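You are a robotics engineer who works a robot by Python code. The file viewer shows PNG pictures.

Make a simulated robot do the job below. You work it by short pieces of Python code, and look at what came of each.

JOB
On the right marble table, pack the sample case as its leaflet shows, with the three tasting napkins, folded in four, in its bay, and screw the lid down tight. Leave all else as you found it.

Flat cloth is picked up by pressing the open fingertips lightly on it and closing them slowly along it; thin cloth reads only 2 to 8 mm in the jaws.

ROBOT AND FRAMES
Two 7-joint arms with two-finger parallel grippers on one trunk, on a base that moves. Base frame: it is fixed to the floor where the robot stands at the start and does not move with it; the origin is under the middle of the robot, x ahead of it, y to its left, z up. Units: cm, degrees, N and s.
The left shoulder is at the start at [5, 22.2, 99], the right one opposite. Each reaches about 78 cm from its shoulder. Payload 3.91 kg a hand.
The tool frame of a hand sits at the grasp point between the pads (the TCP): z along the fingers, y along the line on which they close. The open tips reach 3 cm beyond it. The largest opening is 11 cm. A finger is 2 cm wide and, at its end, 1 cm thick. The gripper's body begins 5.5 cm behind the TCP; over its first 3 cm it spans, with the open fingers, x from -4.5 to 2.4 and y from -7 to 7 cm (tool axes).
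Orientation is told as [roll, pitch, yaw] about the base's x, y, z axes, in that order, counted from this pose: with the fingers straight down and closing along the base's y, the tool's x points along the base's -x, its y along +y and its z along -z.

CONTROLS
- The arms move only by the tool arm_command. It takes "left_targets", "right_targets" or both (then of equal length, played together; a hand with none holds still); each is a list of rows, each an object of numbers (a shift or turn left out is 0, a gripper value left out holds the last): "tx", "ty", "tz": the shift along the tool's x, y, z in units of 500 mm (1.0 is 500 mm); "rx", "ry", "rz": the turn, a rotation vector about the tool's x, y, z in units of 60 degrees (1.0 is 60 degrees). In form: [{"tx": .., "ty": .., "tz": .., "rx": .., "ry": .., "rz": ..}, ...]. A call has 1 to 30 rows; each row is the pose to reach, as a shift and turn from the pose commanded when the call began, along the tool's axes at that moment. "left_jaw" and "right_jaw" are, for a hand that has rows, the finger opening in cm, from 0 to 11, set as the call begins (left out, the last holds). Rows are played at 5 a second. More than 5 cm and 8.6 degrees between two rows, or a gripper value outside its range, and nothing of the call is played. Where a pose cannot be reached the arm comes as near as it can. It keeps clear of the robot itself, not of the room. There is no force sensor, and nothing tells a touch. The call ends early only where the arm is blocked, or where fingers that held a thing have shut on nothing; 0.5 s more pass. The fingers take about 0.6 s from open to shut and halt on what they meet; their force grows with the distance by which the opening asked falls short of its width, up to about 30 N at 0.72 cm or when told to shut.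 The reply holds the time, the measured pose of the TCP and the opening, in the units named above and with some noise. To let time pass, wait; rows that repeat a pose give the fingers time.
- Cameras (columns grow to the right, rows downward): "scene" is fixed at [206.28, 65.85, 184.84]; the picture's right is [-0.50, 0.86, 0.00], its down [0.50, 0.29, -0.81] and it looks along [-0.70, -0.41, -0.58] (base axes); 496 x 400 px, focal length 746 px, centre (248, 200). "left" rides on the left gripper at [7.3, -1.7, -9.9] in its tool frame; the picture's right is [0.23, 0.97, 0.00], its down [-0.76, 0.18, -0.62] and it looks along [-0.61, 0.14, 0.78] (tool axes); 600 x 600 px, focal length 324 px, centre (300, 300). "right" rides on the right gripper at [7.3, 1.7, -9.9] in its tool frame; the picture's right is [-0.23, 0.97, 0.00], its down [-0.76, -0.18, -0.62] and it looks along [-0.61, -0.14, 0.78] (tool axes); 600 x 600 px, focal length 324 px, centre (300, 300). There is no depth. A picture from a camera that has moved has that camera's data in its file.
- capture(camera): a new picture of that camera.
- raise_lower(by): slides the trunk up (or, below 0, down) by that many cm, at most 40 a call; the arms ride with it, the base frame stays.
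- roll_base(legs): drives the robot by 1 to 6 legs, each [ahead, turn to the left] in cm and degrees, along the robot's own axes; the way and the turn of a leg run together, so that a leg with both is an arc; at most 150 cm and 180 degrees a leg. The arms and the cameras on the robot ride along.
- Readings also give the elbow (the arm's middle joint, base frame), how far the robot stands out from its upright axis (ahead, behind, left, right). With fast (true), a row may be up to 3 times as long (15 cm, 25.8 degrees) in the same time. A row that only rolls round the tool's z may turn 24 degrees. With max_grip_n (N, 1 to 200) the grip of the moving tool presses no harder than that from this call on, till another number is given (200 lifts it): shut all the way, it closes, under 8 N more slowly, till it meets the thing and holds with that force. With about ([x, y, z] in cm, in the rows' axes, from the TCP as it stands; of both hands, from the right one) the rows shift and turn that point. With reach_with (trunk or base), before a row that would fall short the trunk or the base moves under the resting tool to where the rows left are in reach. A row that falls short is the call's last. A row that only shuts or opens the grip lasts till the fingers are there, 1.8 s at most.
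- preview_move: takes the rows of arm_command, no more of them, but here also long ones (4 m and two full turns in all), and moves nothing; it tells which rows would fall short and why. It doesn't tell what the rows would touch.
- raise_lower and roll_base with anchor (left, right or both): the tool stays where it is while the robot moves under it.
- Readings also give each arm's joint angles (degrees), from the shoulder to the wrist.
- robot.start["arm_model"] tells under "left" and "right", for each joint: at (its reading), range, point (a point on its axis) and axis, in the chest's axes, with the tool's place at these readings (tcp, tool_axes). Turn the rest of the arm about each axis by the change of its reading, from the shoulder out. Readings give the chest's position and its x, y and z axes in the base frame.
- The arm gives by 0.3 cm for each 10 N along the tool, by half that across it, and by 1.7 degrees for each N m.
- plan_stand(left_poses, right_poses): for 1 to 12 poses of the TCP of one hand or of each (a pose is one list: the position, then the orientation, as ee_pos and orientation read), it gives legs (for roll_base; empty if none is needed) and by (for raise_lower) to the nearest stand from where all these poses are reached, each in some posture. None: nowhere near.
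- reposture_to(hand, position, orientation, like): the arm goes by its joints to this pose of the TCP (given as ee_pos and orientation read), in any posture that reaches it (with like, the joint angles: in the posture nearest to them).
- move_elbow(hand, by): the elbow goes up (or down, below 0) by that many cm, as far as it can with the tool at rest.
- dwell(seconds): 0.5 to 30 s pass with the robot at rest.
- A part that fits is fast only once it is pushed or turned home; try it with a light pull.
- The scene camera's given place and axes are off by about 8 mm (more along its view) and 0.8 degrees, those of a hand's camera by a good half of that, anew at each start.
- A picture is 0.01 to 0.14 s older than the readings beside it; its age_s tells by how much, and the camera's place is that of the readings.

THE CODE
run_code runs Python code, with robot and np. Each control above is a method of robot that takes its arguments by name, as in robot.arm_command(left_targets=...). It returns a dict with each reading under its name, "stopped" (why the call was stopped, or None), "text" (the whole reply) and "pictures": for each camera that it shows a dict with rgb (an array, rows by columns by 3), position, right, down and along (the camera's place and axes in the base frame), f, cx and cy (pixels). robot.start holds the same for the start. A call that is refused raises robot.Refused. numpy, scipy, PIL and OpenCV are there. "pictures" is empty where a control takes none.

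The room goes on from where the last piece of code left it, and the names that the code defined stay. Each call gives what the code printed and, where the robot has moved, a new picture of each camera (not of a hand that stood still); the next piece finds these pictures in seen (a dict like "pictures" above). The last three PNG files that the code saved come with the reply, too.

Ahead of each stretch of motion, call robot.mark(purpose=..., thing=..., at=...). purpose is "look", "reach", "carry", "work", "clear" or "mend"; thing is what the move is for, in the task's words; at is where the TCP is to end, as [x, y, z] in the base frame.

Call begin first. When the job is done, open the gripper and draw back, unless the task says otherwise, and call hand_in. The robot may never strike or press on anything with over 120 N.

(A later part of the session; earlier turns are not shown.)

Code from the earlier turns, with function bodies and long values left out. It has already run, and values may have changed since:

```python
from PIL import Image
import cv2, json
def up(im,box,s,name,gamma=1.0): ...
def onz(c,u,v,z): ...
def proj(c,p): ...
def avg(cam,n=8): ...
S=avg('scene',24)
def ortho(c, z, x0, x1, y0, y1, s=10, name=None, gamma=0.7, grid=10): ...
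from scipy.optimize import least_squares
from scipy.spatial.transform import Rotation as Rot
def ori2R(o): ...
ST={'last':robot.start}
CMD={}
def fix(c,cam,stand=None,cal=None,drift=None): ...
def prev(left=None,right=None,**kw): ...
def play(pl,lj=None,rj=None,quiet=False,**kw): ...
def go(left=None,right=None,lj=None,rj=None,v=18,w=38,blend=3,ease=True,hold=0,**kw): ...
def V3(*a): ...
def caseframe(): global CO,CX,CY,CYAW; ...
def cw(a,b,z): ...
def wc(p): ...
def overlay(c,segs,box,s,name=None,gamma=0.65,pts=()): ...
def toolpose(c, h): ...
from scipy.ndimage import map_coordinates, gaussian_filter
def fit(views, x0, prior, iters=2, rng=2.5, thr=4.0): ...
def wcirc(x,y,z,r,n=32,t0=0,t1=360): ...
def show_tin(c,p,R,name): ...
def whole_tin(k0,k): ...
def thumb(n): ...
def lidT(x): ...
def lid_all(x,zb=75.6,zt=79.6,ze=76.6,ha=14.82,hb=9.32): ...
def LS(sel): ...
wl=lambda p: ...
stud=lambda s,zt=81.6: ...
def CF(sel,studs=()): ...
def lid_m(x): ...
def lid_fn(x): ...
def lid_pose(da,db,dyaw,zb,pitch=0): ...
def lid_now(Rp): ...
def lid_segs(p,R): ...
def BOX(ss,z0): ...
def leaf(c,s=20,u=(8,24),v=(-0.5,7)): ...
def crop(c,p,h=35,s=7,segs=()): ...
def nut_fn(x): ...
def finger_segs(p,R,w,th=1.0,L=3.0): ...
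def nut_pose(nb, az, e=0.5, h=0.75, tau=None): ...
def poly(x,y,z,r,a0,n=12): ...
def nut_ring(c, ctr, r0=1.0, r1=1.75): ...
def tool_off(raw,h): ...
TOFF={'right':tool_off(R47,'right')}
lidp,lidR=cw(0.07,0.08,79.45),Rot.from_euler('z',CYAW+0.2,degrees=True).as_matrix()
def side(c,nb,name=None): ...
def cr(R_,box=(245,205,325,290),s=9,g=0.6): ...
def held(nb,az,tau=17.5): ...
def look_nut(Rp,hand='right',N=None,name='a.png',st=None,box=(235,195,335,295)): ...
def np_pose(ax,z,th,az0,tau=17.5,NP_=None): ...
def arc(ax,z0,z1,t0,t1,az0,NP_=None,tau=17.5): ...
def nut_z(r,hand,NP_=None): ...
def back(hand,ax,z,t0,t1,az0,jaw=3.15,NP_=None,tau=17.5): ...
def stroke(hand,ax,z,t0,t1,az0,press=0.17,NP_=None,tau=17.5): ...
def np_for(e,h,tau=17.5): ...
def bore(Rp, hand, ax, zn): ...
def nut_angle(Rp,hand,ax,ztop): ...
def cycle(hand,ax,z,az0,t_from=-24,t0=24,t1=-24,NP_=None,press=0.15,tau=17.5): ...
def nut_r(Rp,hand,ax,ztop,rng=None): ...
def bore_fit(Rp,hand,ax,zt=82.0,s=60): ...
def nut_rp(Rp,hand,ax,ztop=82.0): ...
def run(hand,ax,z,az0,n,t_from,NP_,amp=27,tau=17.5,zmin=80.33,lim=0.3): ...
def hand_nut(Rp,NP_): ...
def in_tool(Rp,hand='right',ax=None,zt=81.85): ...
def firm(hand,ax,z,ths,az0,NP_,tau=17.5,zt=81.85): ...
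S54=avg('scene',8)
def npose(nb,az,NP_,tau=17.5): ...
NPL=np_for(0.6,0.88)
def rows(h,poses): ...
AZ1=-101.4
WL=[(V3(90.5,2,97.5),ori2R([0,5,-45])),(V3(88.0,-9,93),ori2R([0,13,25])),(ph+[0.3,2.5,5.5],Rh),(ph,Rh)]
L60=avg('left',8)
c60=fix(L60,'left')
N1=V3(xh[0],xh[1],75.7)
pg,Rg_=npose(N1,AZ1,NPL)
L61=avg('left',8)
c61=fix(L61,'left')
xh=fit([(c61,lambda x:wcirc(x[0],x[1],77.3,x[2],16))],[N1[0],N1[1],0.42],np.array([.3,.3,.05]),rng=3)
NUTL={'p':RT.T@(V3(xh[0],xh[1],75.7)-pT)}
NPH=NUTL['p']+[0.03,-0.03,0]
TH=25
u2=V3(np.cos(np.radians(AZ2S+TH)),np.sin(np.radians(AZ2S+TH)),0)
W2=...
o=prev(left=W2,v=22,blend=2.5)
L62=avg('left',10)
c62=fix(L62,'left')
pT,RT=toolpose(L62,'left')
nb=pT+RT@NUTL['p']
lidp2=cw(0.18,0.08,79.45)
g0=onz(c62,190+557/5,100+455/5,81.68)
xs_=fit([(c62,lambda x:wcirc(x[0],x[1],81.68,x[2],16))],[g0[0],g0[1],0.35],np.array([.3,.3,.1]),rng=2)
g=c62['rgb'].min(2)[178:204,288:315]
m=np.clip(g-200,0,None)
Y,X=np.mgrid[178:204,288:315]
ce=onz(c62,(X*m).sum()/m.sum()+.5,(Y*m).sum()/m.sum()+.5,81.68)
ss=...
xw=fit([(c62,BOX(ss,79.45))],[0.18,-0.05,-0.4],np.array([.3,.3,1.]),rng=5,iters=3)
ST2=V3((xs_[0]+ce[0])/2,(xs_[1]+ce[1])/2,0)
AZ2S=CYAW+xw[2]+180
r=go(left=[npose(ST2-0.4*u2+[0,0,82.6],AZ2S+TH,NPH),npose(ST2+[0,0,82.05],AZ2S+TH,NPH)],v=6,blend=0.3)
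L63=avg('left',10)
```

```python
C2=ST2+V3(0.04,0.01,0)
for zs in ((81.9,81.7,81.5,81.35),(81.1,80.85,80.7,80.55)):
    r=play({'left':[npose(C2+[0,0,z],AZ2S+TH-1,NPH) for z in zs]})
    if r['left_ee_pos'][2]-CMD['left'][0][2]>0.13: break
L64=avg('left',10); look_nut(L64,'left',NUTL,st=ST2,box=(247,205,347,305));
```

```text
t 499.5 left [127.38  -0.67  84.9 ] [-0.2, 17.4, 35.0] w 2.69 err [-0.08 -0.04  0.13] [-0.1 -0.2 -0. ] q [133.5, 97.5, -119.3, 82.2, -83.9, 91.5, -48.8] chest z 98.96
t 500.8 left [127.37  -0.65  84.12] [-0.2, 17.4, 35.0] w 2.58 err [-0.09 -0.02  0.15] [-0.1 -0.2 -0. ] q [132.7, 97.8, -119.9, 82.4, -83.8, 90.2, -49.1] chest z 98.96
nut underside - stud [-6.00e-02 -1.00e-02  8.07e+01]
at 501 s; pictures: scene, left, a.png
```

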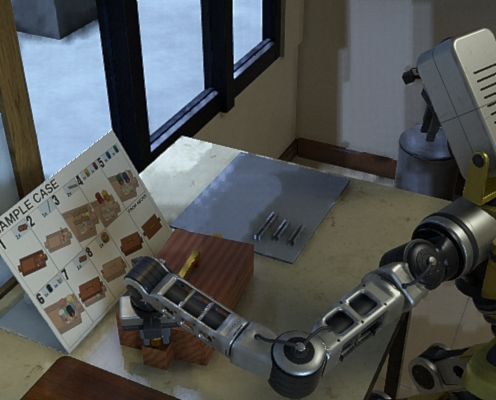

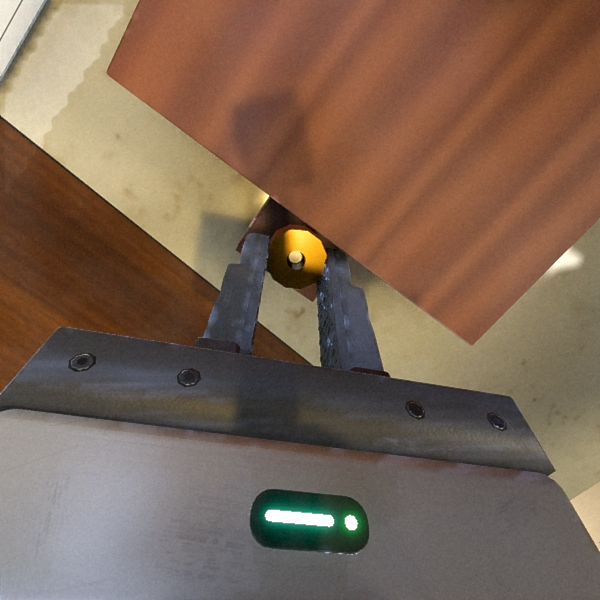

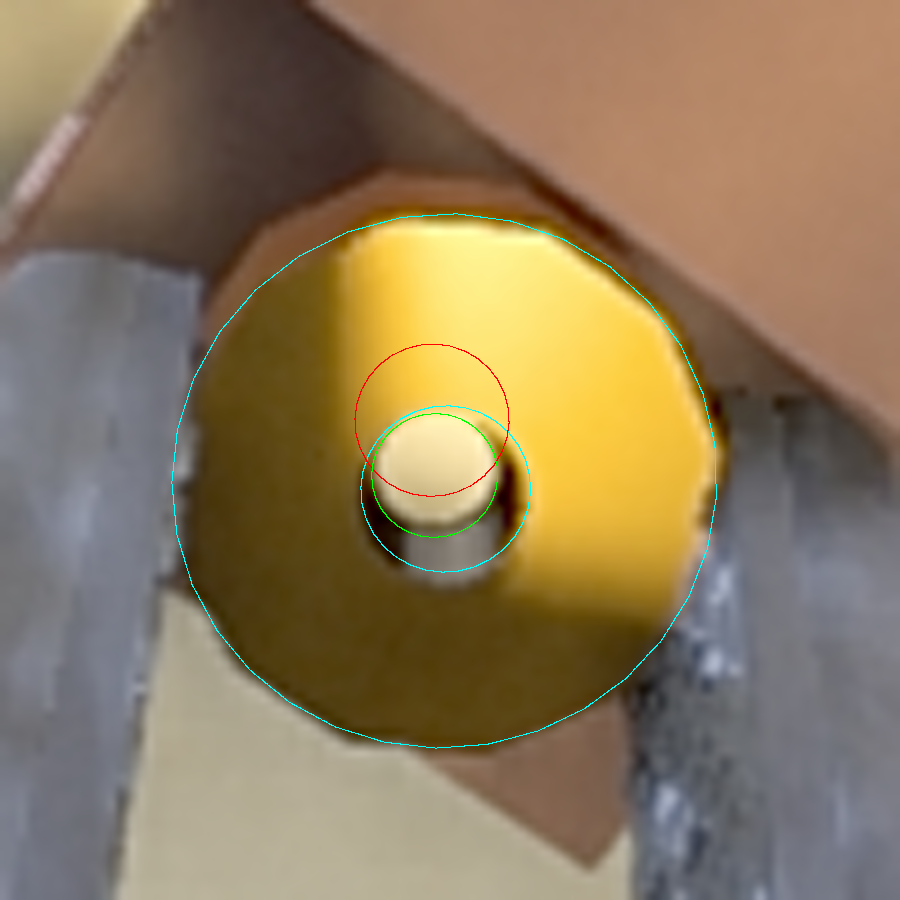

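```python
AX2=ST2+V3(-0.01,0,0); NPR=np_for(0.5,0.85)
robot.mark(purpose='work',thing='second brass nut, screwing it tight',at=[float(x) for x in np_pose(AX2,80.25,-27,AZ2S,NP_=NPR)[0]])
r=play({'left':arc(C2,80.55,80.55,24,-22,AZ2S,NPH)})
def arc7(ax,z0,z1,t0,t1,az0,NP_):
    n=int(np.ceil(abs(t1-t0)/8.45+0.55)); sp=np.r_[.8,np.ones(n-2),.65]; fr=np.cumsum(sp)/sp.sum()
    return [np_pose(ax,z0+(z1-z0)*f,t0+(t1-t0)*f,az0,17.5,NP_) for f in fr]
LOG2=[]
def ratchet(n,z,t_from,NP_,amp=27,jaw=2.35,lim=0.3):
    IM=[]
    for i in range(n):
        r0=play({'left':[CMD['left']]+arc7(AX2,z,z,t_from,amp,AZ2S,NP_)},lj=3.15,quiet=True,max_grip_n=200); o=avg('left',3)
        p,R=toolpose(o,'left'); err=p-R@V3(0.03,-0.025,0)-CMD['left'][0]; err[2]=0
        if 0.05<np.linalg.norm(err)<0.4: CMD['left']=(CMD['left'][0]+0.5*err,CMD['left'][1])
        r=play({'left':[CMD['left']]+arc7(AX2,z,z-0.04,amp,-amp,AZ2S,NP_)},lj=jaw,quiet=True); b=avg('left',3); t_from=-amp
        e=np.degrees(Rot.from_matrix(toolpose(b,'left')[1]@CMD['left'][1].T).as_rotvec()).round(2)
        LOG2.append((o,b,r)); z=max(80.22,z-0.018)
        print(len(LOG2),'t',r['time'],'w',r0['left_grip_width'],r['left_grip_width'],'open err',err[:2].round(2),'end',(nut_z(r,'left',NP_)-AX2).round(2),'rot',e)
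        IM.append(np.vstack([cr(x,(247,200,347,300),2.6) for x in (o,b)]))
        if e[2]>lim or r['left_grip_width']<2.4: break
    Image.fromarray(np.hstack(IM[-6:])).save('a.png'); return z
z2=ratchet(4,80.66,-22,NPR)
```

```text
t 502.6 left [127.58  -1.52  84.08] [0.1, 17.7, -10.9] w 2.58 err [-0.1   0.03  0.11] [ 0.1  0.2 -0. ] q [124.2, 84.6, -122.3, 64.2, -70.7, 96.8, -101.5] chest z 98.96
1 t 507.1 w 3.16 2.58 open err [-0.07 -0.  ] end [-6.000e-02  7.000e-02  8.067e+01] rot [ 0.35 -0.03 -0.07]
2 t 511.6 w 3.16 2.55 open err [-0.05 -0.06] end [8.000e-02 0.000e+00 8.061e+01] rot [-0.01 -0.37 -0.16]
3 t 516.0 w 3.16 2.55 open err [0.02 0.  ] end [4.000e-02 1.000e-02 8.063e+01] rot [0.13 0.   0.08]
4 t 520.3 w 3.16 2.55 open err [0.05 0.02] end [-0.000e+00  2.000e-02  8.058e+01] rot [ 0.21 -0.11  0.03]
at 520 s; pictures: scene, left, a.png
```

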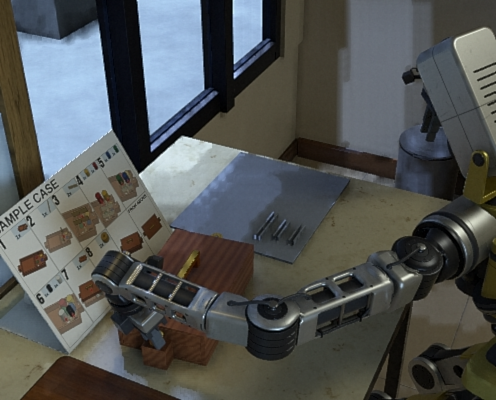

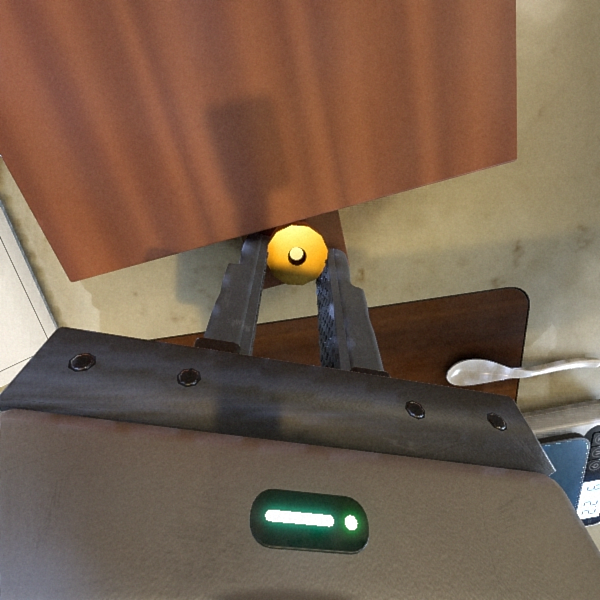

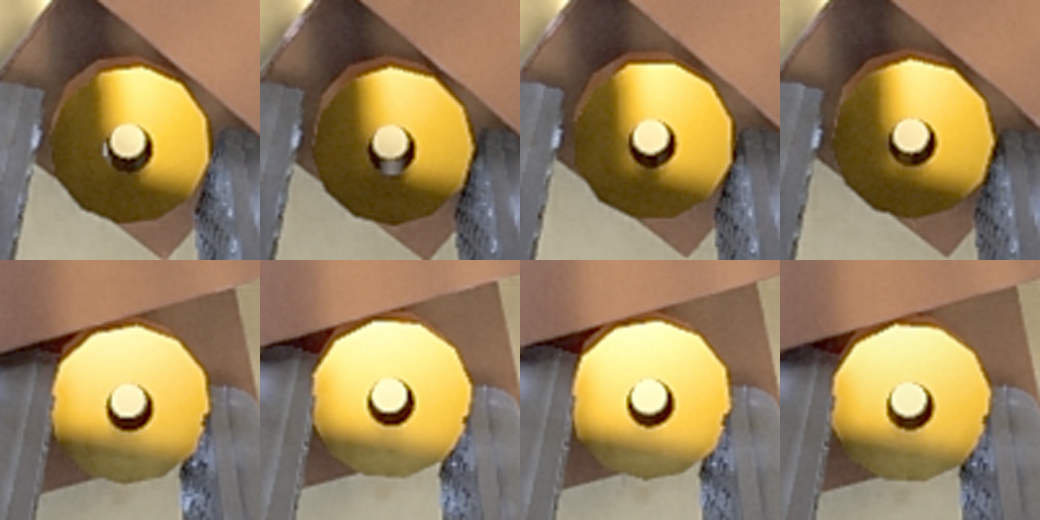

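```python
def rim(Rp,zt=82.0):
    # outline of the nut's top: centre, mean radius, corner angle
    c=fix(Rp,'left'); ctr=V3(AX2[0],AX2[1],zt)
    th=np.radians(np.arange(0,360,1.)); rr=np.arange(1.1,1.7,0.002)
    for it in range(2):
        P_=ctr+np.stack([np.cos(th)[:,None]*rr,np.sin(th)[:,None]*rr,0*th[:,None]*rr],-1)
        uv=proj(c,P_); im=np.stack([map_coordinates(c['rgb'][...,k],[uv[...,1]-.5,uv[...,0]-.5],order=1) for k in (1,2)],-1)
        g=-np.gradient(gaussian_filter(im[...,0]-im[...,1],(1,14),mode=('wrap','nearest')),axis=1); R_=rr[g.argmax(1)]
        A_=np.stack([1+0*th,np.cos(th),np.sin(th),np.cos(12*th),np.sin(12*th)],1)
        q=least_squares(lambda q:A_@q-R_,[1.38,0,0,0,0],loss='cauchy',f_scale=0.015).x; ctr=ctr+[q[1],q[2],0]
    p,R=toolpose(Rp,'left'); F=p+3*R[:,2]+R[:,0]; ud=R[:2,0]/np.linalg.norm(R[:2,0])
    return dict(c=(ctr-AX2)[:2].round(2).tolist(),r=round(q[0],3),ang=round(np.degrees(np.arctan2(q[4],q[3]))/12%30,1),e=round(float((F-ctr)[:2]@ud),2),y=round(float((ctr-p)@R[:,1]),2))
for o,b,r in LOG2: print(*[{k:(float(v) if k!='c' else v) for k,v in rim(x).items()} for x in (o,b)])
```

```text
{'c': [-0.01, 0.06], 'r': 1.387, 'ang': 10.4, 'e': 0.61, 'y': 0.05} {'c': [0.01, 0.04], 'r': 1.401, 'ang': 20.8, 'e': 0.6, 'y': 0.01}
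{'c': [-0.0, 0.04], 'r': 1.39, 'ang': 21.4, 'e': 0.61, 'y': 0.08} {'c': [0.02, 0.01], 'r': 1.404, 'ang': 6.9, 'e': 0.49, 'y': 0.01}
{'c': [0.0, 0.03], 'r': 1.401, 'ang': 5.7, 'e': 0.53, 'y': 0.07} {'c': [0.02, 0.0], 'r': 1.403, 'ang': 20.4, 'e': 0.51, 'y': 0.01}
{'c': [0.01, 0.02], 'r': 1.393, 'ang': 22.4, 'e': 0.48, 'y': 0.06} {'c': [0.02, -0.0], 'r': 1.399, 'ang': 7.0, 'e': 0.56, 'y': 0.01}
at 520 s; pictures: none, as the robot has not moved
```

```python
AX2=AX2+V3(0.01,0.02,0); NPR=np_for(0.45,0.85)
n0=len(LOG2); z2=ratchet(5,z2,-27,NPR,amp=29.5)
fmt=lambda x:{k:(float(v) if k!='c' else v) for k,v in rim(x).items()}
for o,b,r in LOG2[n0:]: print(fmt(o),fmt(b))
```

```text
5 t 525.1 w 3.16 2.55 open err [-0.04 -0.04] end [ 1.100e-01 -5.000e-02  8.055e+01] rot [-0.01 -0.24  0.29]
6 t 529.9 w 3.16 2.55 open err [-0.02  0.07] end [-6.000e-02  3.000e-02  8.055e+01] rot [ 0.19  0.09 -0.28]
7 t 535.1 w 3.16 2.55 open err [-0.02 -0.02] end [ 9.000e-02 -5.000e-02  8.051e+01] rot [-0.11  0.04  0.11]
8 t 540.0 w 3.16 2.55 open err [ 0.02 -0.05] end [ 1.000e-01 -5.000e-02  8.053e+01] rot [-0.03 -0.07  0.2 ]
9 t 544.9 w 3.16 2.55 open err [ 0.04 -0.02] end [ 1.20e-01 -6.00e-02  8.05e+01] rot [-0.11 -0.39 -0.02]
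{'c': [-0.01, -0.01], 'r': 1.388, 'ang': 7.5, 'e': 0.51, 'y': 0.03} {'c': [-0.0, -0.04], 'r': 1.403, 'ang': 18.9, 'e': 0.37, 'y': 0.0}
{'c': [-0.0, -0.02], 'r': 1.396, 'ang': 19.2, 'e': 0.44, 'y': -0.04} {'c': [-0.02, 0.01], 'r': 1.397, 'ang': 3.4, 'e': 0.53, 'y': 0.01}
{'c': [-0.03, -0.05], 'r': 1.387, 'ang': 3.5, 'e': 0.45, 'y': 0.01} {'c': [-0.04, -0.03], 'r': 1.398, 'ang': 18.7, 'e': 0.35, 'y': -0.0}
{'c': [-0.03, -0.02], 'r': 1.384, 'ang': 19.2, 'e': 0.44, 'y': 0.09} {'c': [-0.04, -0.02], 'r': 1.399, 'ang': 3.2, 'e': 0.34, 'y': 0.0}
{'c': [-0.04, -0.04], 'r': 1.387, 'ang': 3.1, 'e': 0.41, 'y': 0.07} {'c': [-0.04, -0.03], 'r': 1.397, 'ang': 17.6, 'e': 0.32, 'y': -0.0}
at 545 s; pictures: scene, a.png
```

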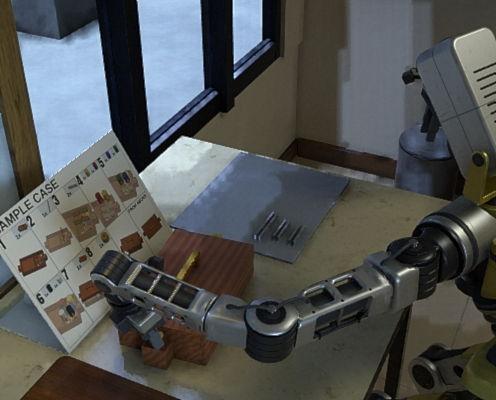

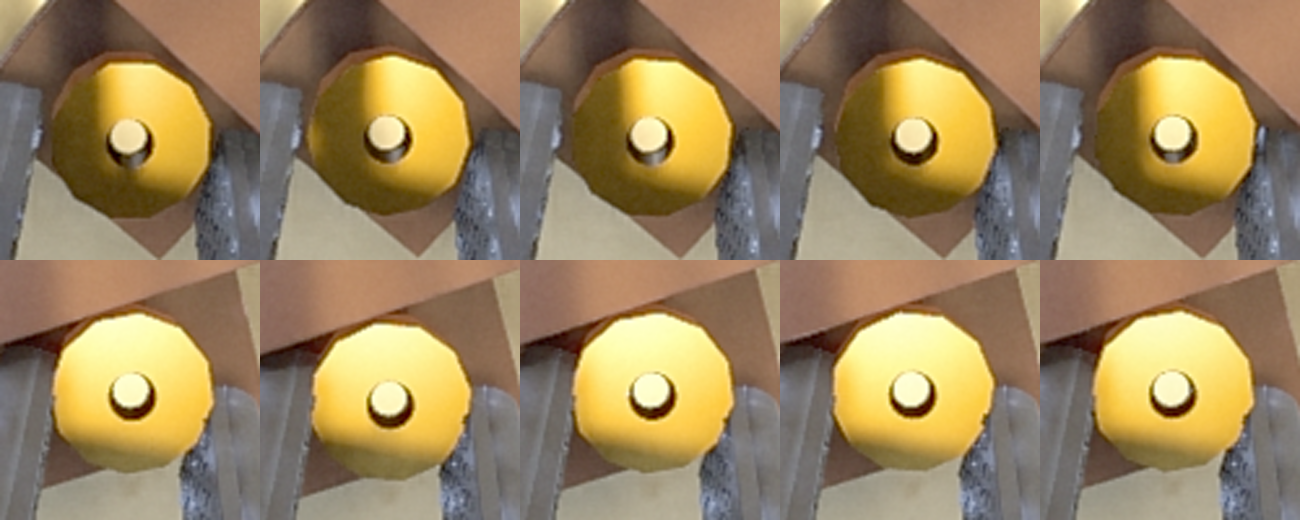

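```python
def depth2(Rp,zt=82.0):
    c=fix(Rp,'left'); q=rim(Rp,zt)
    th=np.radians(np.arange(0,360,1.)); ctr=V3(AX2[0],AX2[1],zt)
    for rr,chan in ((np.arange(1.1,1.7,0.002),0),):
        for it in range(2):
            P_=ctr+np.stack([np.cos(th)[:,None]*rr,np.sin(th)[:,None]*rr,0*th[:,None]*rr],-1)
            uv=proj(c,P_); im=np.stack([map_coordinates(c['rgb'][...,k],[uv[...,1]-.5,uv[...,0]-.5],order=1) for k in (1,2)],-1)
            g=-np.gradient(gaussian_filter(im[...,0]-im[...,1],(1,14),mode=('wrap','nearest')),axis=1); R_=rr[g.argmax(1)]
            A_=np.stack([1+0*th,np.cos(th),np.sin(th),np.cos(12*th),np.sin(12*th)],1)
            q=least_squares(lambda q:A_@q-R_,[1.38,0,0,0,0],loss='cauchy',f_scale=0.015).x; ctr=ctr+[q[1],q[2],0]
    u=ctr-c['position']; t=u[:2]/-u[2]; d_=-t/np.linalg.norm(t)
    # the stud's near edge (away from the parallax side), along the parallax direction
    ss=np.arange(-0.5,0.1,0.002); out=[]
    for off in (-0.06,0,0.06):
        P_=ctr+np.c_[ss[:,None]*d_+off*np.array([-d_[1],d_[0]]),0*ss]; uv=proj(c,P_)
        b_=map_coordinates(c['rgb'][...,1],[uv[:,1]-.5,uv[:,0]-.5],order=3); out.append(ss[np.argmax(np.gradient(gaussian_filter(b_,8)))])
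    return round(float((np.mean(out)+0.33)/np.linalg.norm(t)),2),round(float(q[0]),4)
for o,b,r in LOG2: print(depth2(o),depth2(b))
```

```text
(0.67, 1.387) (0.62, 1.4008)
(0.68, 1.3896) (0.6, 1.4043)
(0.68, 1.4006) (0.57, 1.4028)
(0.64, 1.393) (0.56, 1.3995)
(0.69, 1.3878) (0.57, 1.4031)
(0.68, 1.396) (0.57, 1.3974)
(0.64, 1.387) (0.53, 1.3976)
(0.58, 1.3842) (0.49, 1.3991)
(0.61, 1.3875) (0.49, 1.3967)
at 545 s; pictures: none, as the robot has not moved
```

```python
AX2=AX2+V3(-0.03,-0.03,0); NPR=np_for(0.53,0.85)
n0=len(LOG2); z2=ratchet(6,z2,-29.5,NPR,amp=27,jaw=0)
for o,b,r in LOG2[n0:]: print(fmt(o),fmt(b),depth2(b))
```

```text
10 t 549.6 w 3.16 2.65 open err [-0.03  0.02] end [2.000e-02 4.000e-02 8.047e+01] rot [ 0.07 -0.09 -0.24]
11 t 554.1 w 3.16 2.72 open err [-0.02 -0.01] end [2.000e-02 2.000e-02 8.045e+01] rot [ 0.11 -0.19 -0.22]
12 t 558.4 w 3.09 2.69 open err [ 0.01 -0.01] end [-1.000e-02  3.000e-02  8.046e+01] rot [-0.01 -0.2  -0.19]
13 t 563.1 w 3.2 2.52 open err [-0.04  0.07] end [5.000e-02 5.000e-02 8.039e+01] rot [ 0.08  0.   -0.09]
14 t 567.6 w 3.13 2.52 open err [-0.01 -0.05] end [5.000e-02 2.000e-02 8.043e+01] rot [-0.04 -0.26  0.17]
15 t 572.2 w 3.09 2.52 open err [-0.02  0.04] end [4.000e-02 2.000e-02 8.042e+01] rot [-0.   -0.1  -0.19]
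{'c': [-0.0, -0.02], 'r': 1.383, 'ang': 18.0, 'e': 0.54, 'y': -0.02} {'c': [-0.02, 0.02], 'r': 1.395, 'ang': 24.6, 'e': 0.54, 'y': -0.0} (0.51, 1.395)
{'c': [-0.02, 0.01], 'r': 1.381, 'ang': 24.7, 'e': 0.56, 'y': 0.05} {'c': [0.0, 0.01], 'r': 1.393, 'ang': 0.2, 'e': 0.54, 'y': -0.0} (0.48, 1.393)
{'c': [-0.01, -0.03], 'r': 1.378, 'ang': 1.5, 'e': 0.53, 'y': 0.04} {'c': [-0.01, -0.01], 'r': 1.387, 'ang': 5.6, 'e': 0.56, 'y': -0.0} (0.48, 1.3871)
{'c': [-0.02, -0.02], 'r': 1.37, 'ang': 5.8, 'e': 0.52, 'y': -0.04} {'c': [-0.04, 0.03], 'r': 1.385, 'ang': 8.9, 'e': 0.48, 'y': -0.02} (0.42, 1.3852)
{'c': [-0.02, 0.01], 'r': 1.38, 'ang': 8.9, 'e': 0.58, 'y': 0.09} {'c': [-0.04, 0.01], 'r': 1.381, 'ang': 20.8, 'e': 0.5, 'y': -0.01} (0.42, 1.3806)
{'c': [-0.0, -0.02], 'r': 1.378, 'ang': 21.6, 'e': 0.54, 'y': -0.03} {'c': [-0.05, 0.01], 'r': 1.383, 'ang': 5.4, 'e': 0.49, 'y': -0.01} (0.38, 1.3827)
at 572 s; pictures: scene, a.png
```

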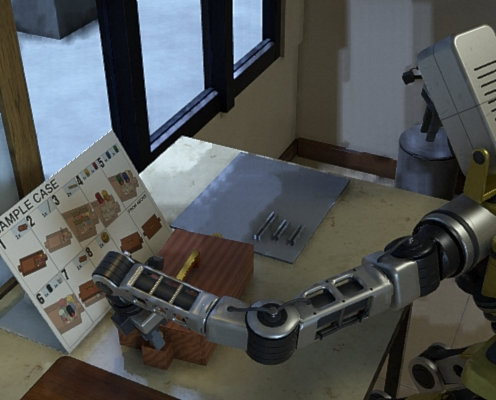

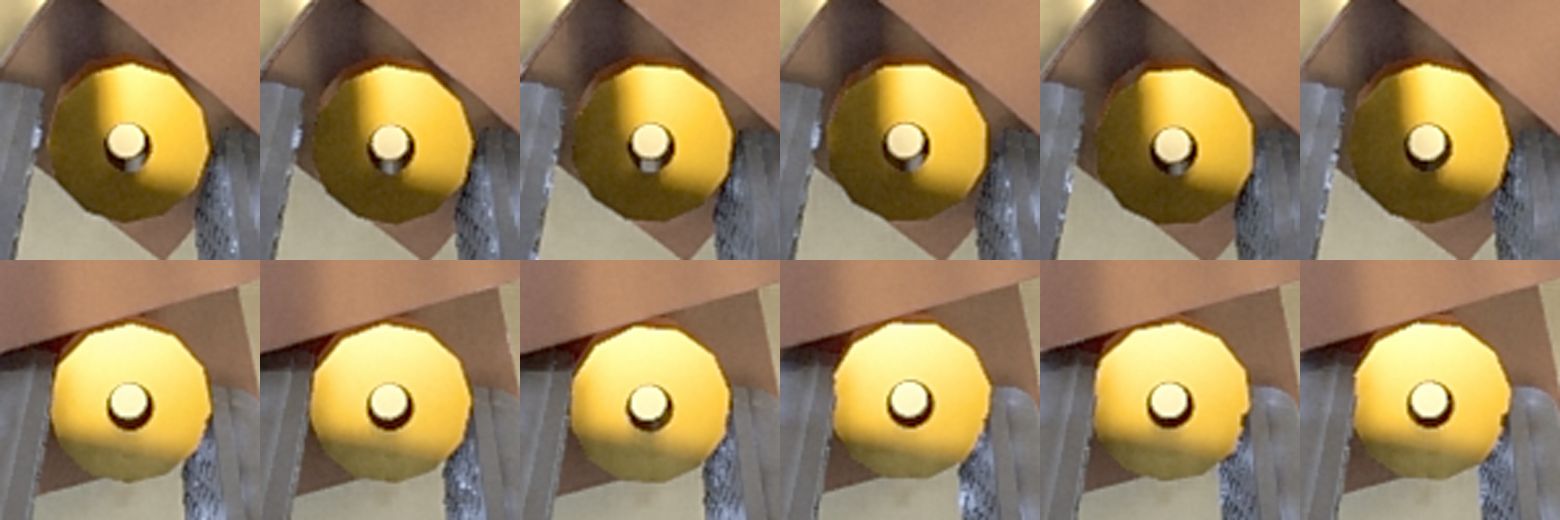

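```python
AX2=AX2+V3(-0.03,0.0,0)
n0=len(LOG2); z2=ratchet(11,z2,-27,NPR,amp=27,jaw=0,lim=0.35)
for o,b,r in LOG2[n0:]: print(fmt(o),fmt(b),depth2(b))
```

```text
16 t 576.6 w 3.09 2.52 open err [ 0.01 -0.04] end [4.000e-02 2.000e-02 8.037e+01] rot [-0.   -0.09 -0.09]
17 t 580.9 w 3.13 2.52 open err [-0.   -0.03] end [1.20e-01 2.00e-02 8.04e+01] rot [-0.02 -0.29  0.04]
18 t 585.6 w 3.09 2.52 open err [-0.04  0.02] end [2.000e-02 7.000e-02 8.038e+01] rot [-0.03 -0.22 -0.23]
19 t 590.1 w 3.13 2.52 open err [-0.03  0.05] end [-1.000e-02  8.000e-02  8.037e+01] rot [ 0.08  0.08 -0.3 ]
20 t 594.6 w 3.13 2.52 open err [-0.03 -0.01] end [1.000e-02 6.000e-02 8.034e+01] rot [ 0.06 -0.24 -0.28]
21 t 599.0 w 3.13 2.52 open err [ 0.01 -0.03] end [3.000e-02 3.000e-02 8.033e+01] rot [-0.01 -0.12 -0.11]
22 t 603.5 w 3.13 2.52 open err [-0.01 -0.05] end [3.000e-02 2.000e-02 8.031e+01] rot [ 0.03 -0.03 -0.1 ]
23 t 607.9 w 3.13 2.52 open err [-0.01 -0.01] end [5.000e-02 3.000e-02 8.029e+01] rot [ 0.01 -0.16 -0.12]
24 t 612.4 w 3.09 2.52 open err [-0.02  0.01] end [4.000e-02 3.000e-02 8.032e+01] rot [-0.05 -0.16  0.16]
25 t 616.9 w 3.13 2.52 open err [ 0.01 -0.  ] end [4.000e-02 4.000e-02 8.027e+01] rot [ 0.03 -0.03  0.04]
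26 t 621.3 w 3.13 2.52 open err [-0.01 -0.05] end [3.000e-02 4.000e-02 8.029e+01] rot [-0.09 -0.24  0.26]
{'c': [-0.0, -0.02], 'r': 1.355, 'ang': 6.4, 'e': 0.57, 'y': 0.05} {'c': [-0.02, -0.0], 'r': 1.376, 'ang': 20.5, 'e': 0.52, 'y': -0.02} (0.36, 1.3761)
{'c': [0.03, -0.04], 'r': 1.372, 'ang': 21.2, 'e': 0.57, 'y': 0.01} {'c': [-0.03, 0.01], 'r': 1.374, 'ang': 5.2, 'e': 0.43, 'y': -0.02} (0.35, 1.3741)
{'c': [0.02, -0.02], 'r': 1.379, 'ang': 4.9, 'e': 0.58, 'y': -0.03} {'c': [-0.03, 0.05], 'r': 1.37, 'ang': 21.0, 'e': 0.51, 'y': -0.02} (0.34, 1.3703)
{'c': [0.01, -0.01], 'r': 1.374, 'ang': 20.8, 'e': 0.55, 'y': -0.04} {'c': [-0.03, 0.04], 'r': 1.375, 'ang': 6.8, 'e': 0.54, 'y': -0.02} (0.31, 1.3749)
{'c': [-0.02, -0.0], 'r': 1.359, 'ang': 6.5, 'e': 0.57, 'y': 0.03} {'c': [-0.05, 0.03], 'r': 1.367, 'ang': 20.7, 'e': 0.51, 'y': -0.02} (0.3, 1.3672)
{'c': [-0.01, -0.04], 'r': 1.357, 'ang': 21.2, 'e': 0.54, 'y': 0.04} {'c': [-0.03, -0.0], 'r': 1.37, 'ang': 6.2, 'e': 0.5, 'y': -0.02} (0.3, 1.3704)
{'c': [-0.02, -0.05], 'r': 1.351, 'ang': 7.0, 'e': 0.55, 'y': 0.03} {'c': [-0.04, 0.01], 'r': 1.363, 'ang': 20.2, 'e': 0.5, 'y': -0.03} (0.28, 1.3626)
{'c': [0.01, -0.06], 'r': 1.367, 'ang': 21.6, 'e': 0.53, 'y': -0.02} {'c': [-0.03, -0.01], 'r': 1.368, 'ang': 7.1, 'e': 0.48, 'y': -0.03} (0.26, 1.3681)
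{'c': [0.0, -0.04], 'r': 1.36, 'ang': 6.2, 'e': 0.54, 'y': -0.02} {'c': [-0.04, 0.01], 'r': 1.361, 'ang': 21.0, 'e': 0.49, 'y': -0.03} (0.23, 1.3613)
{'c': [0.01, -0.06], 'r': 1.354, 'ang': 21.9, 'e': 0.53, 'y': -0.01} {'c': [-0.05, 0.02], 'r': 1.368, 'ang': 5.6, 'e': 0.48, 'y': -0.03} (0.26, 1.368)
{'c': [-0.01, -0.04], 'r': 1.349, 'ang': 6.1, 'e': 0.56, 'y': 0.03} {'c': [-0.07, 0.02], 'r': 1.359, 'ang': 22.1, 'e': 0.49, 'y': -0.03} (0.18, 1.3595)
at 621 s; pictures: scene, a.png
```

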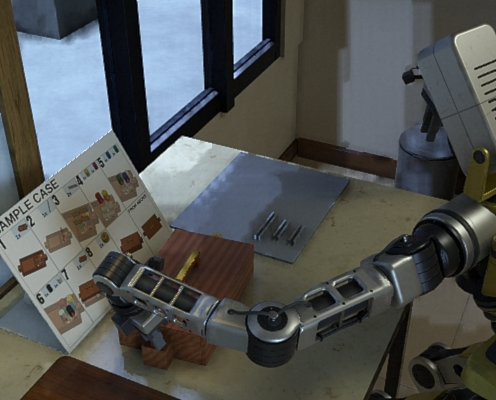

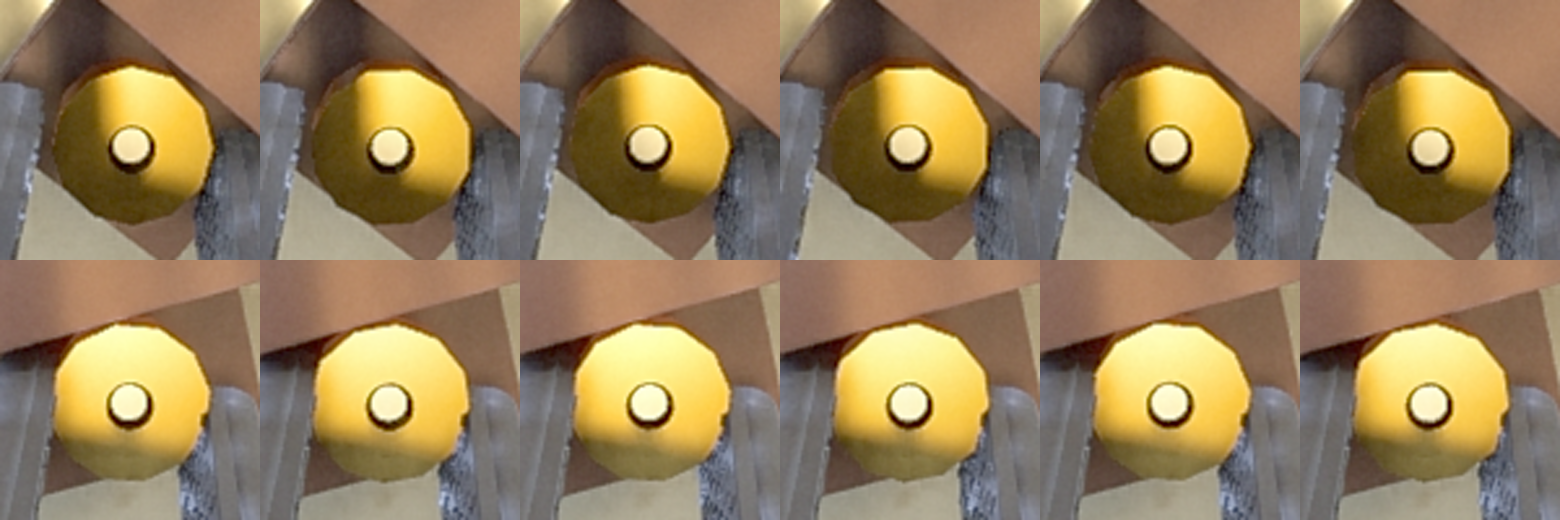

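```python
AX2=AX2+V3(-0.03,-0.01,0); NPD=np_for(0.76,0.85)
# shift to the deeper grip while swinging back, so the finger stays off the wall
pl=[np_pose(AX2,80.25,t,AZ2S,17.5,NPR+(NPD-NPR)*min(1,f*2)) for t,f in zip(np.linspace(-27,21,8)[1:],np.linspace(0,1,8)[1:])]
play({'left':[CMD['left']]+pl},lj=3.15,quiet=True); o=avg('left',3)
r=play({'left':[CMD['left']]+arc7(AX2,80.25,80.21,21,-21,AZ2S,NPD)},lj=0); b=avg('left',3); LOG2.append((o,b,r)); print(fmt(o),fmt(b),depth2(b))
z2=80.23; tf=-21
for k in range(6):
    z2=ratchet(1,z2,tf,NPD,amp=21,jaw=0); o,b,r=LOG2[-1]; fo,fb=fmt(o),fmt(b); print('   ',fo,fb,depth2(b))
    da=(fb['ang']-fo['ang']+15)%30-15; ez=np.degrees(Rot.from_matrix(toolpose(b,'left')[1]@CMD['left'][1].T).as_rotvec())[2]
    if abs(da)<4 or ez>0.4: break
```

```text
t 625.6 left [127.46  -1.52  83.7 ] [0.0, 17.3, -9.9] w 2.52 err [0.02 0.04 0.08] [-0.  -0.2  0. ] q [58.6, 84.9, -50.1, 65.6, -78.7, 99.8, -98.8] chest z 99.75
{'c': [0.01, -0.03], 'r': 1.353, 'ang': 22.3, 'e': 0.76, 'y': 0.01} {'c': [-0.03, 0.01], 'r': 1.355, 'ang': 12.7, 'e': 0.75, 'y': -0.03} (0.22, 1.3551)
28 t 629.6 w 3.13 2.52 open err [0.   0.01] end [1.000e-02 4.000e-02 8.034e+01] rot [ 0.   -0.18 -0.09]
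    {'c': [0.01, -0.03], 'r': 1.35, 'ang': 12.1, 'e': 0.76, 'y': -0.0} {'c': [-0.03, 0.0], 'r': 1.35, 'ang': 28.1, 'e': 0.76, 'y': -0.03} (0.19, 1.3498)
29 t 633.7 w 3.13 2.52 open err [-0.01  0.05] end [1.000e-02 7.000e-02 8.029e+01] rot [ 0.14 -0.04 -0.22]
    {'c': [0.0, -0.04], 'r': 1.346, 'ang': 28.8, 'e': 0.75, 'y': -0.05} {'c': [-0.03, 0.03], 'r': 1.355, 'ang': 15.5, 'e': 0.75, 'y': -0.03} (0.2, 1.3546)
30 t 637.8 w 3.13 2.52 open err [0.01 0.03] end [1.000e-02 7.000e-02 8.027e+01] rot [ 0.22 -0.21  0.06]
    {'c': [-0.02, -0.04], 'r': 1.334, 'ang': 15.4, 'e': 0.72, 'y': -0.02} {'c': [-0.04, 0.01], 'r': 1.349, 'ang': 28.0, 'e': 0.75, 'y': -0.04} (0.19, 1.3487)
31 t 641.8 w 3.13 2.69 open err [ 0.01 -0.02] end [2.000e-02 5.000e-02 8.033e+01] rot [0.27 0.24 0.06]
    {'c': [-0.02, -0.05], 'r': 1.348, 'ang': 28.4, 'e': 0.76, 'y': 0.02} {'c': [-0.02, 0.01], 'r': 1.354, 'ang': 15.2, 'e': 0.74, 'y': -0.03} (0.15, 1.3537)
32 t 645.7 w 3.16 2.69 open err [-0.01  0.04] end [-4.000e-02  4.000e-02  8.032e+01] rot [0.13 0.09 0.33]
    {'c': [0.0, -0.1], 'r': 1.347, 'ang': 15.4, 'e': 0.72, 'y': -0.08} {'c': [-0.04, -0.0], 'r': 1.349, 'ang': 13.5, 'e': 0.8, 'y': -0.03} (0.18, 1.3492)
at 646 s; pictures: scene, left, a.png
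```

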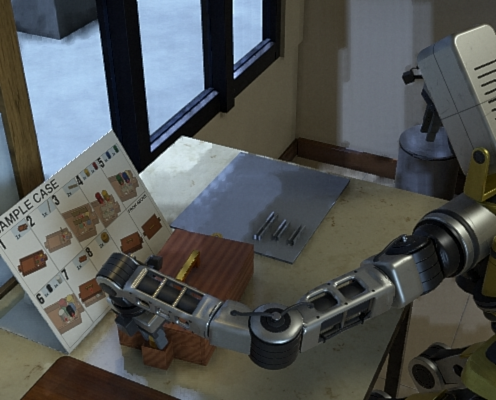

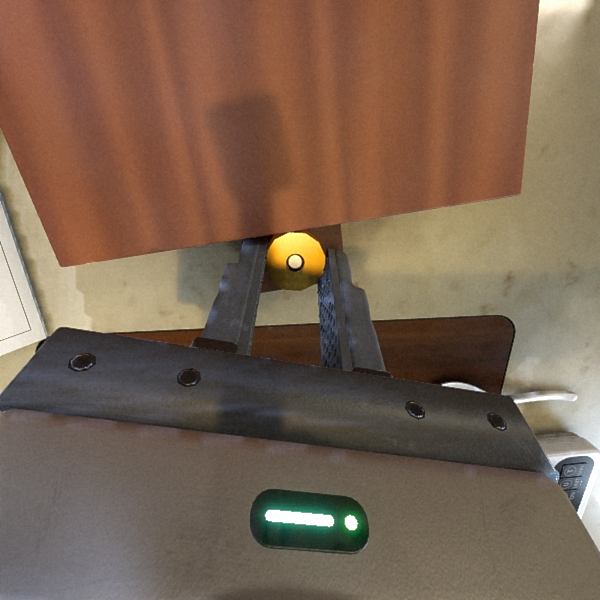

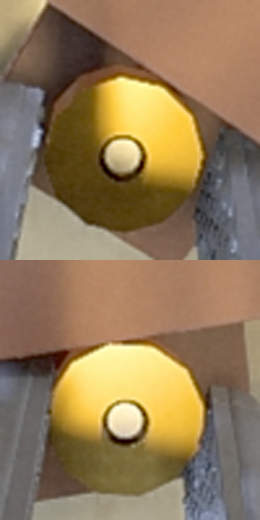

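```python
print(ST['last']['left_elbow'],ST['last']['left_joint angles'],ST['last']['chest position'])
NPF=np_for(0.85,0.85); AX2=AX2+V3(-0.02,-0.01,0)
pl=[np_pose(AX2,80.2,t,AZ2S,17.5,NPD+(NPF-NPD)*min(1,f*2)) for t,f in zip(np.linspace(-21,17,6)[1:],np.linspace(0,1,6)[1:])]
play({'left':[CMD['left']]+pl},lj=3.15,quiet=True); o=avg('left',4); print('open',fmt(o))
ths=[17,5,-6,-17]; ims=[ortho(fix(o,'left'),81.85,AX2[0]-2.2,AX2[0]+2.2,AX2[1]-2.2,AX2[1]+2.2,90,None,0.8,1)]
for i in range(1,4):
    rws=[np_pose(AX2,80.2,ths[i-1]+(ths[i]-ths[i-1])*f,AZ2S,17.5,NPF) for f in (.35,.7,1)]
    r=play({'left':([CMD['left']] if i==1 else [])+rws},lj=0,quiet=True)
    p=avg('left',5); e=np.degrees(Rot.from_matrix(toolpose(p,'left')[1]@CMD['left'][1].T).as_rotvec()).round(2)
    print(ths[i],'w',r['left_grip_width'],(nut_z(r,'left',NPF)-AX2).round(2),'rot',e,fmt(p))
    ims.append(ortho(fix(p,'left'),81.85,AX2[0]-2.2,AX2[0]+2.2,AX2[1]-2.2,AX2[1]+2.2,90,None,0.8,1))
Image.fromarray(np.hstack(ims)).save('a.png')
```

```text
[130.3, 26.0, 98.7] [60.4, 84.9, -52.0, 65.3, -78.2, 99.8, -98.7] [84.47, 51.77, 99.7]
open {'c': [-0.0, -0.09], 'r': 1.328, 'ang': 13.7, 'e': 0.87, 'y': -0.03}
5 w 2.55 [2.000e-02 1.000e-02 8.025e+01] rot [ 0.25 -0.07  0.94] {'c': [-0.07, -0.04], 'r': 1.312, 'ang': 14.1, 'e': 0.79, 'y': -0.01}
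-6 w 2.69 [-1.000e-02  2.000e-02  8.026e+01] rot [ 0.12 -0.12  0.43] {'c': [-0.04, -0.03], 'r': 1.338, 'ang': 12.7, 'e': 0.85, 'y': -0.03}
-17 w 2.72 [-6.000e-02  5.000e-02  8.026e+01] rot [ 0.26 -0.1   0.34] {'c': [-0.03, -0.01], 'r': 1.354, 'ang': 13.7, 'e': 0.91, 'y': -0.03}
at 651 s; pictures: scene, left, a.png
```

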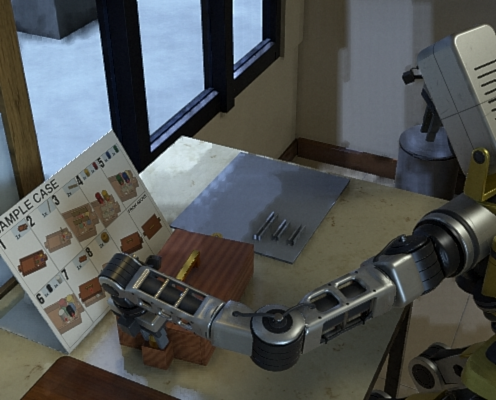

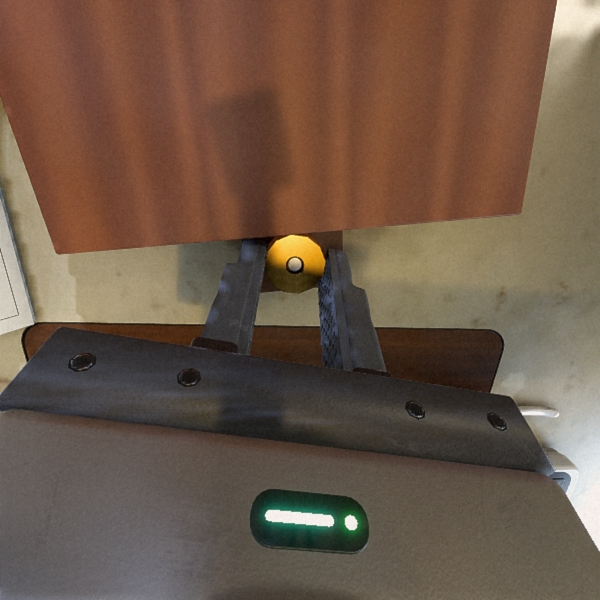

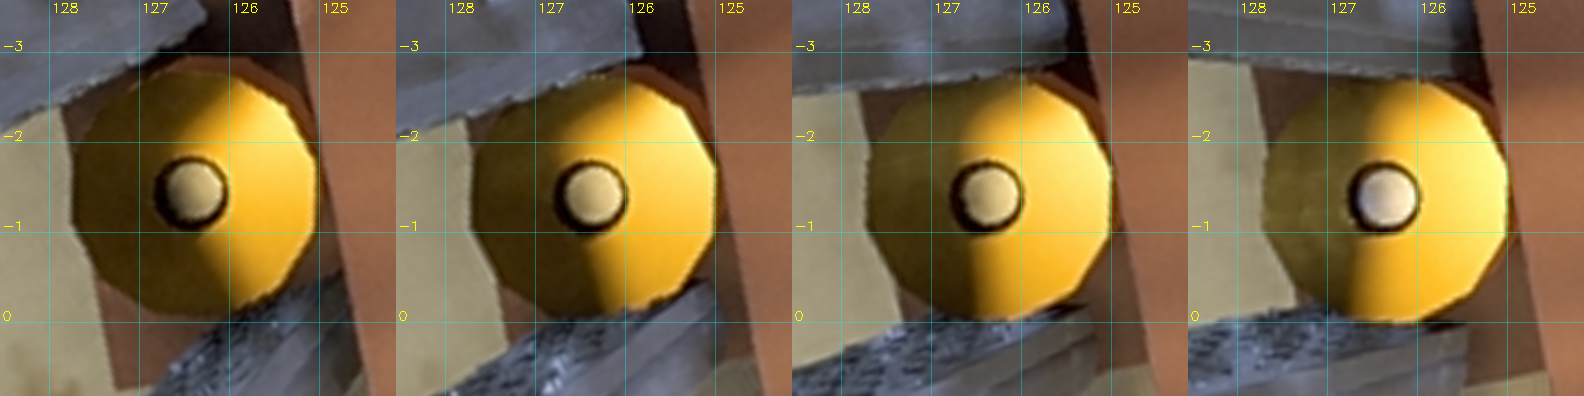

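```python
p,R=CMD['left']; pk=V3(127,14,98)
robot.mark(purpose='clear',thing='second brass nut',at=[float(x) for x in pk])
play({'left':[(p,R),(p-1.2*R[:,2],R),(p-3.4*R[:,2],R)]},lj=3.3,quiet=True)
r=go(left=[(p-7*R[:,2],R),(pk,ori2R([0,12,-10]))],lj=6,v=20,blend=3)
Sf_=avg('scene',12)
up(Sf_['rgb'],(100,190,280,385),6,'a.png',0.6)
Image.fromarray(np.hstack([cv2.resize((np.clip(x['rgb']/255.,0,1)**0.7*255).astype(np.uint8),None,fx=1.7,fy=1.7,interpolation=cv2.INTER_CUBIC) for x in (S,Sf_)])).save('b.png')
up(S54['rgb'],(100,190,280,385),6,'c.png',0.6)
```

```text
t 654.4 left [127.02  13.94  98.12] [0.1, 12.1, -10.1] w 5.98 err [ 0.02 -0.06  0.12] [ 0.1  0.1 -0.1] q [58.4, 118.4, -41.9, 97.7, -59.7, 107.1, -89.1] chest z 99.73
at 654 s; pictures: scene, left, a.png, b.png, c.png
```

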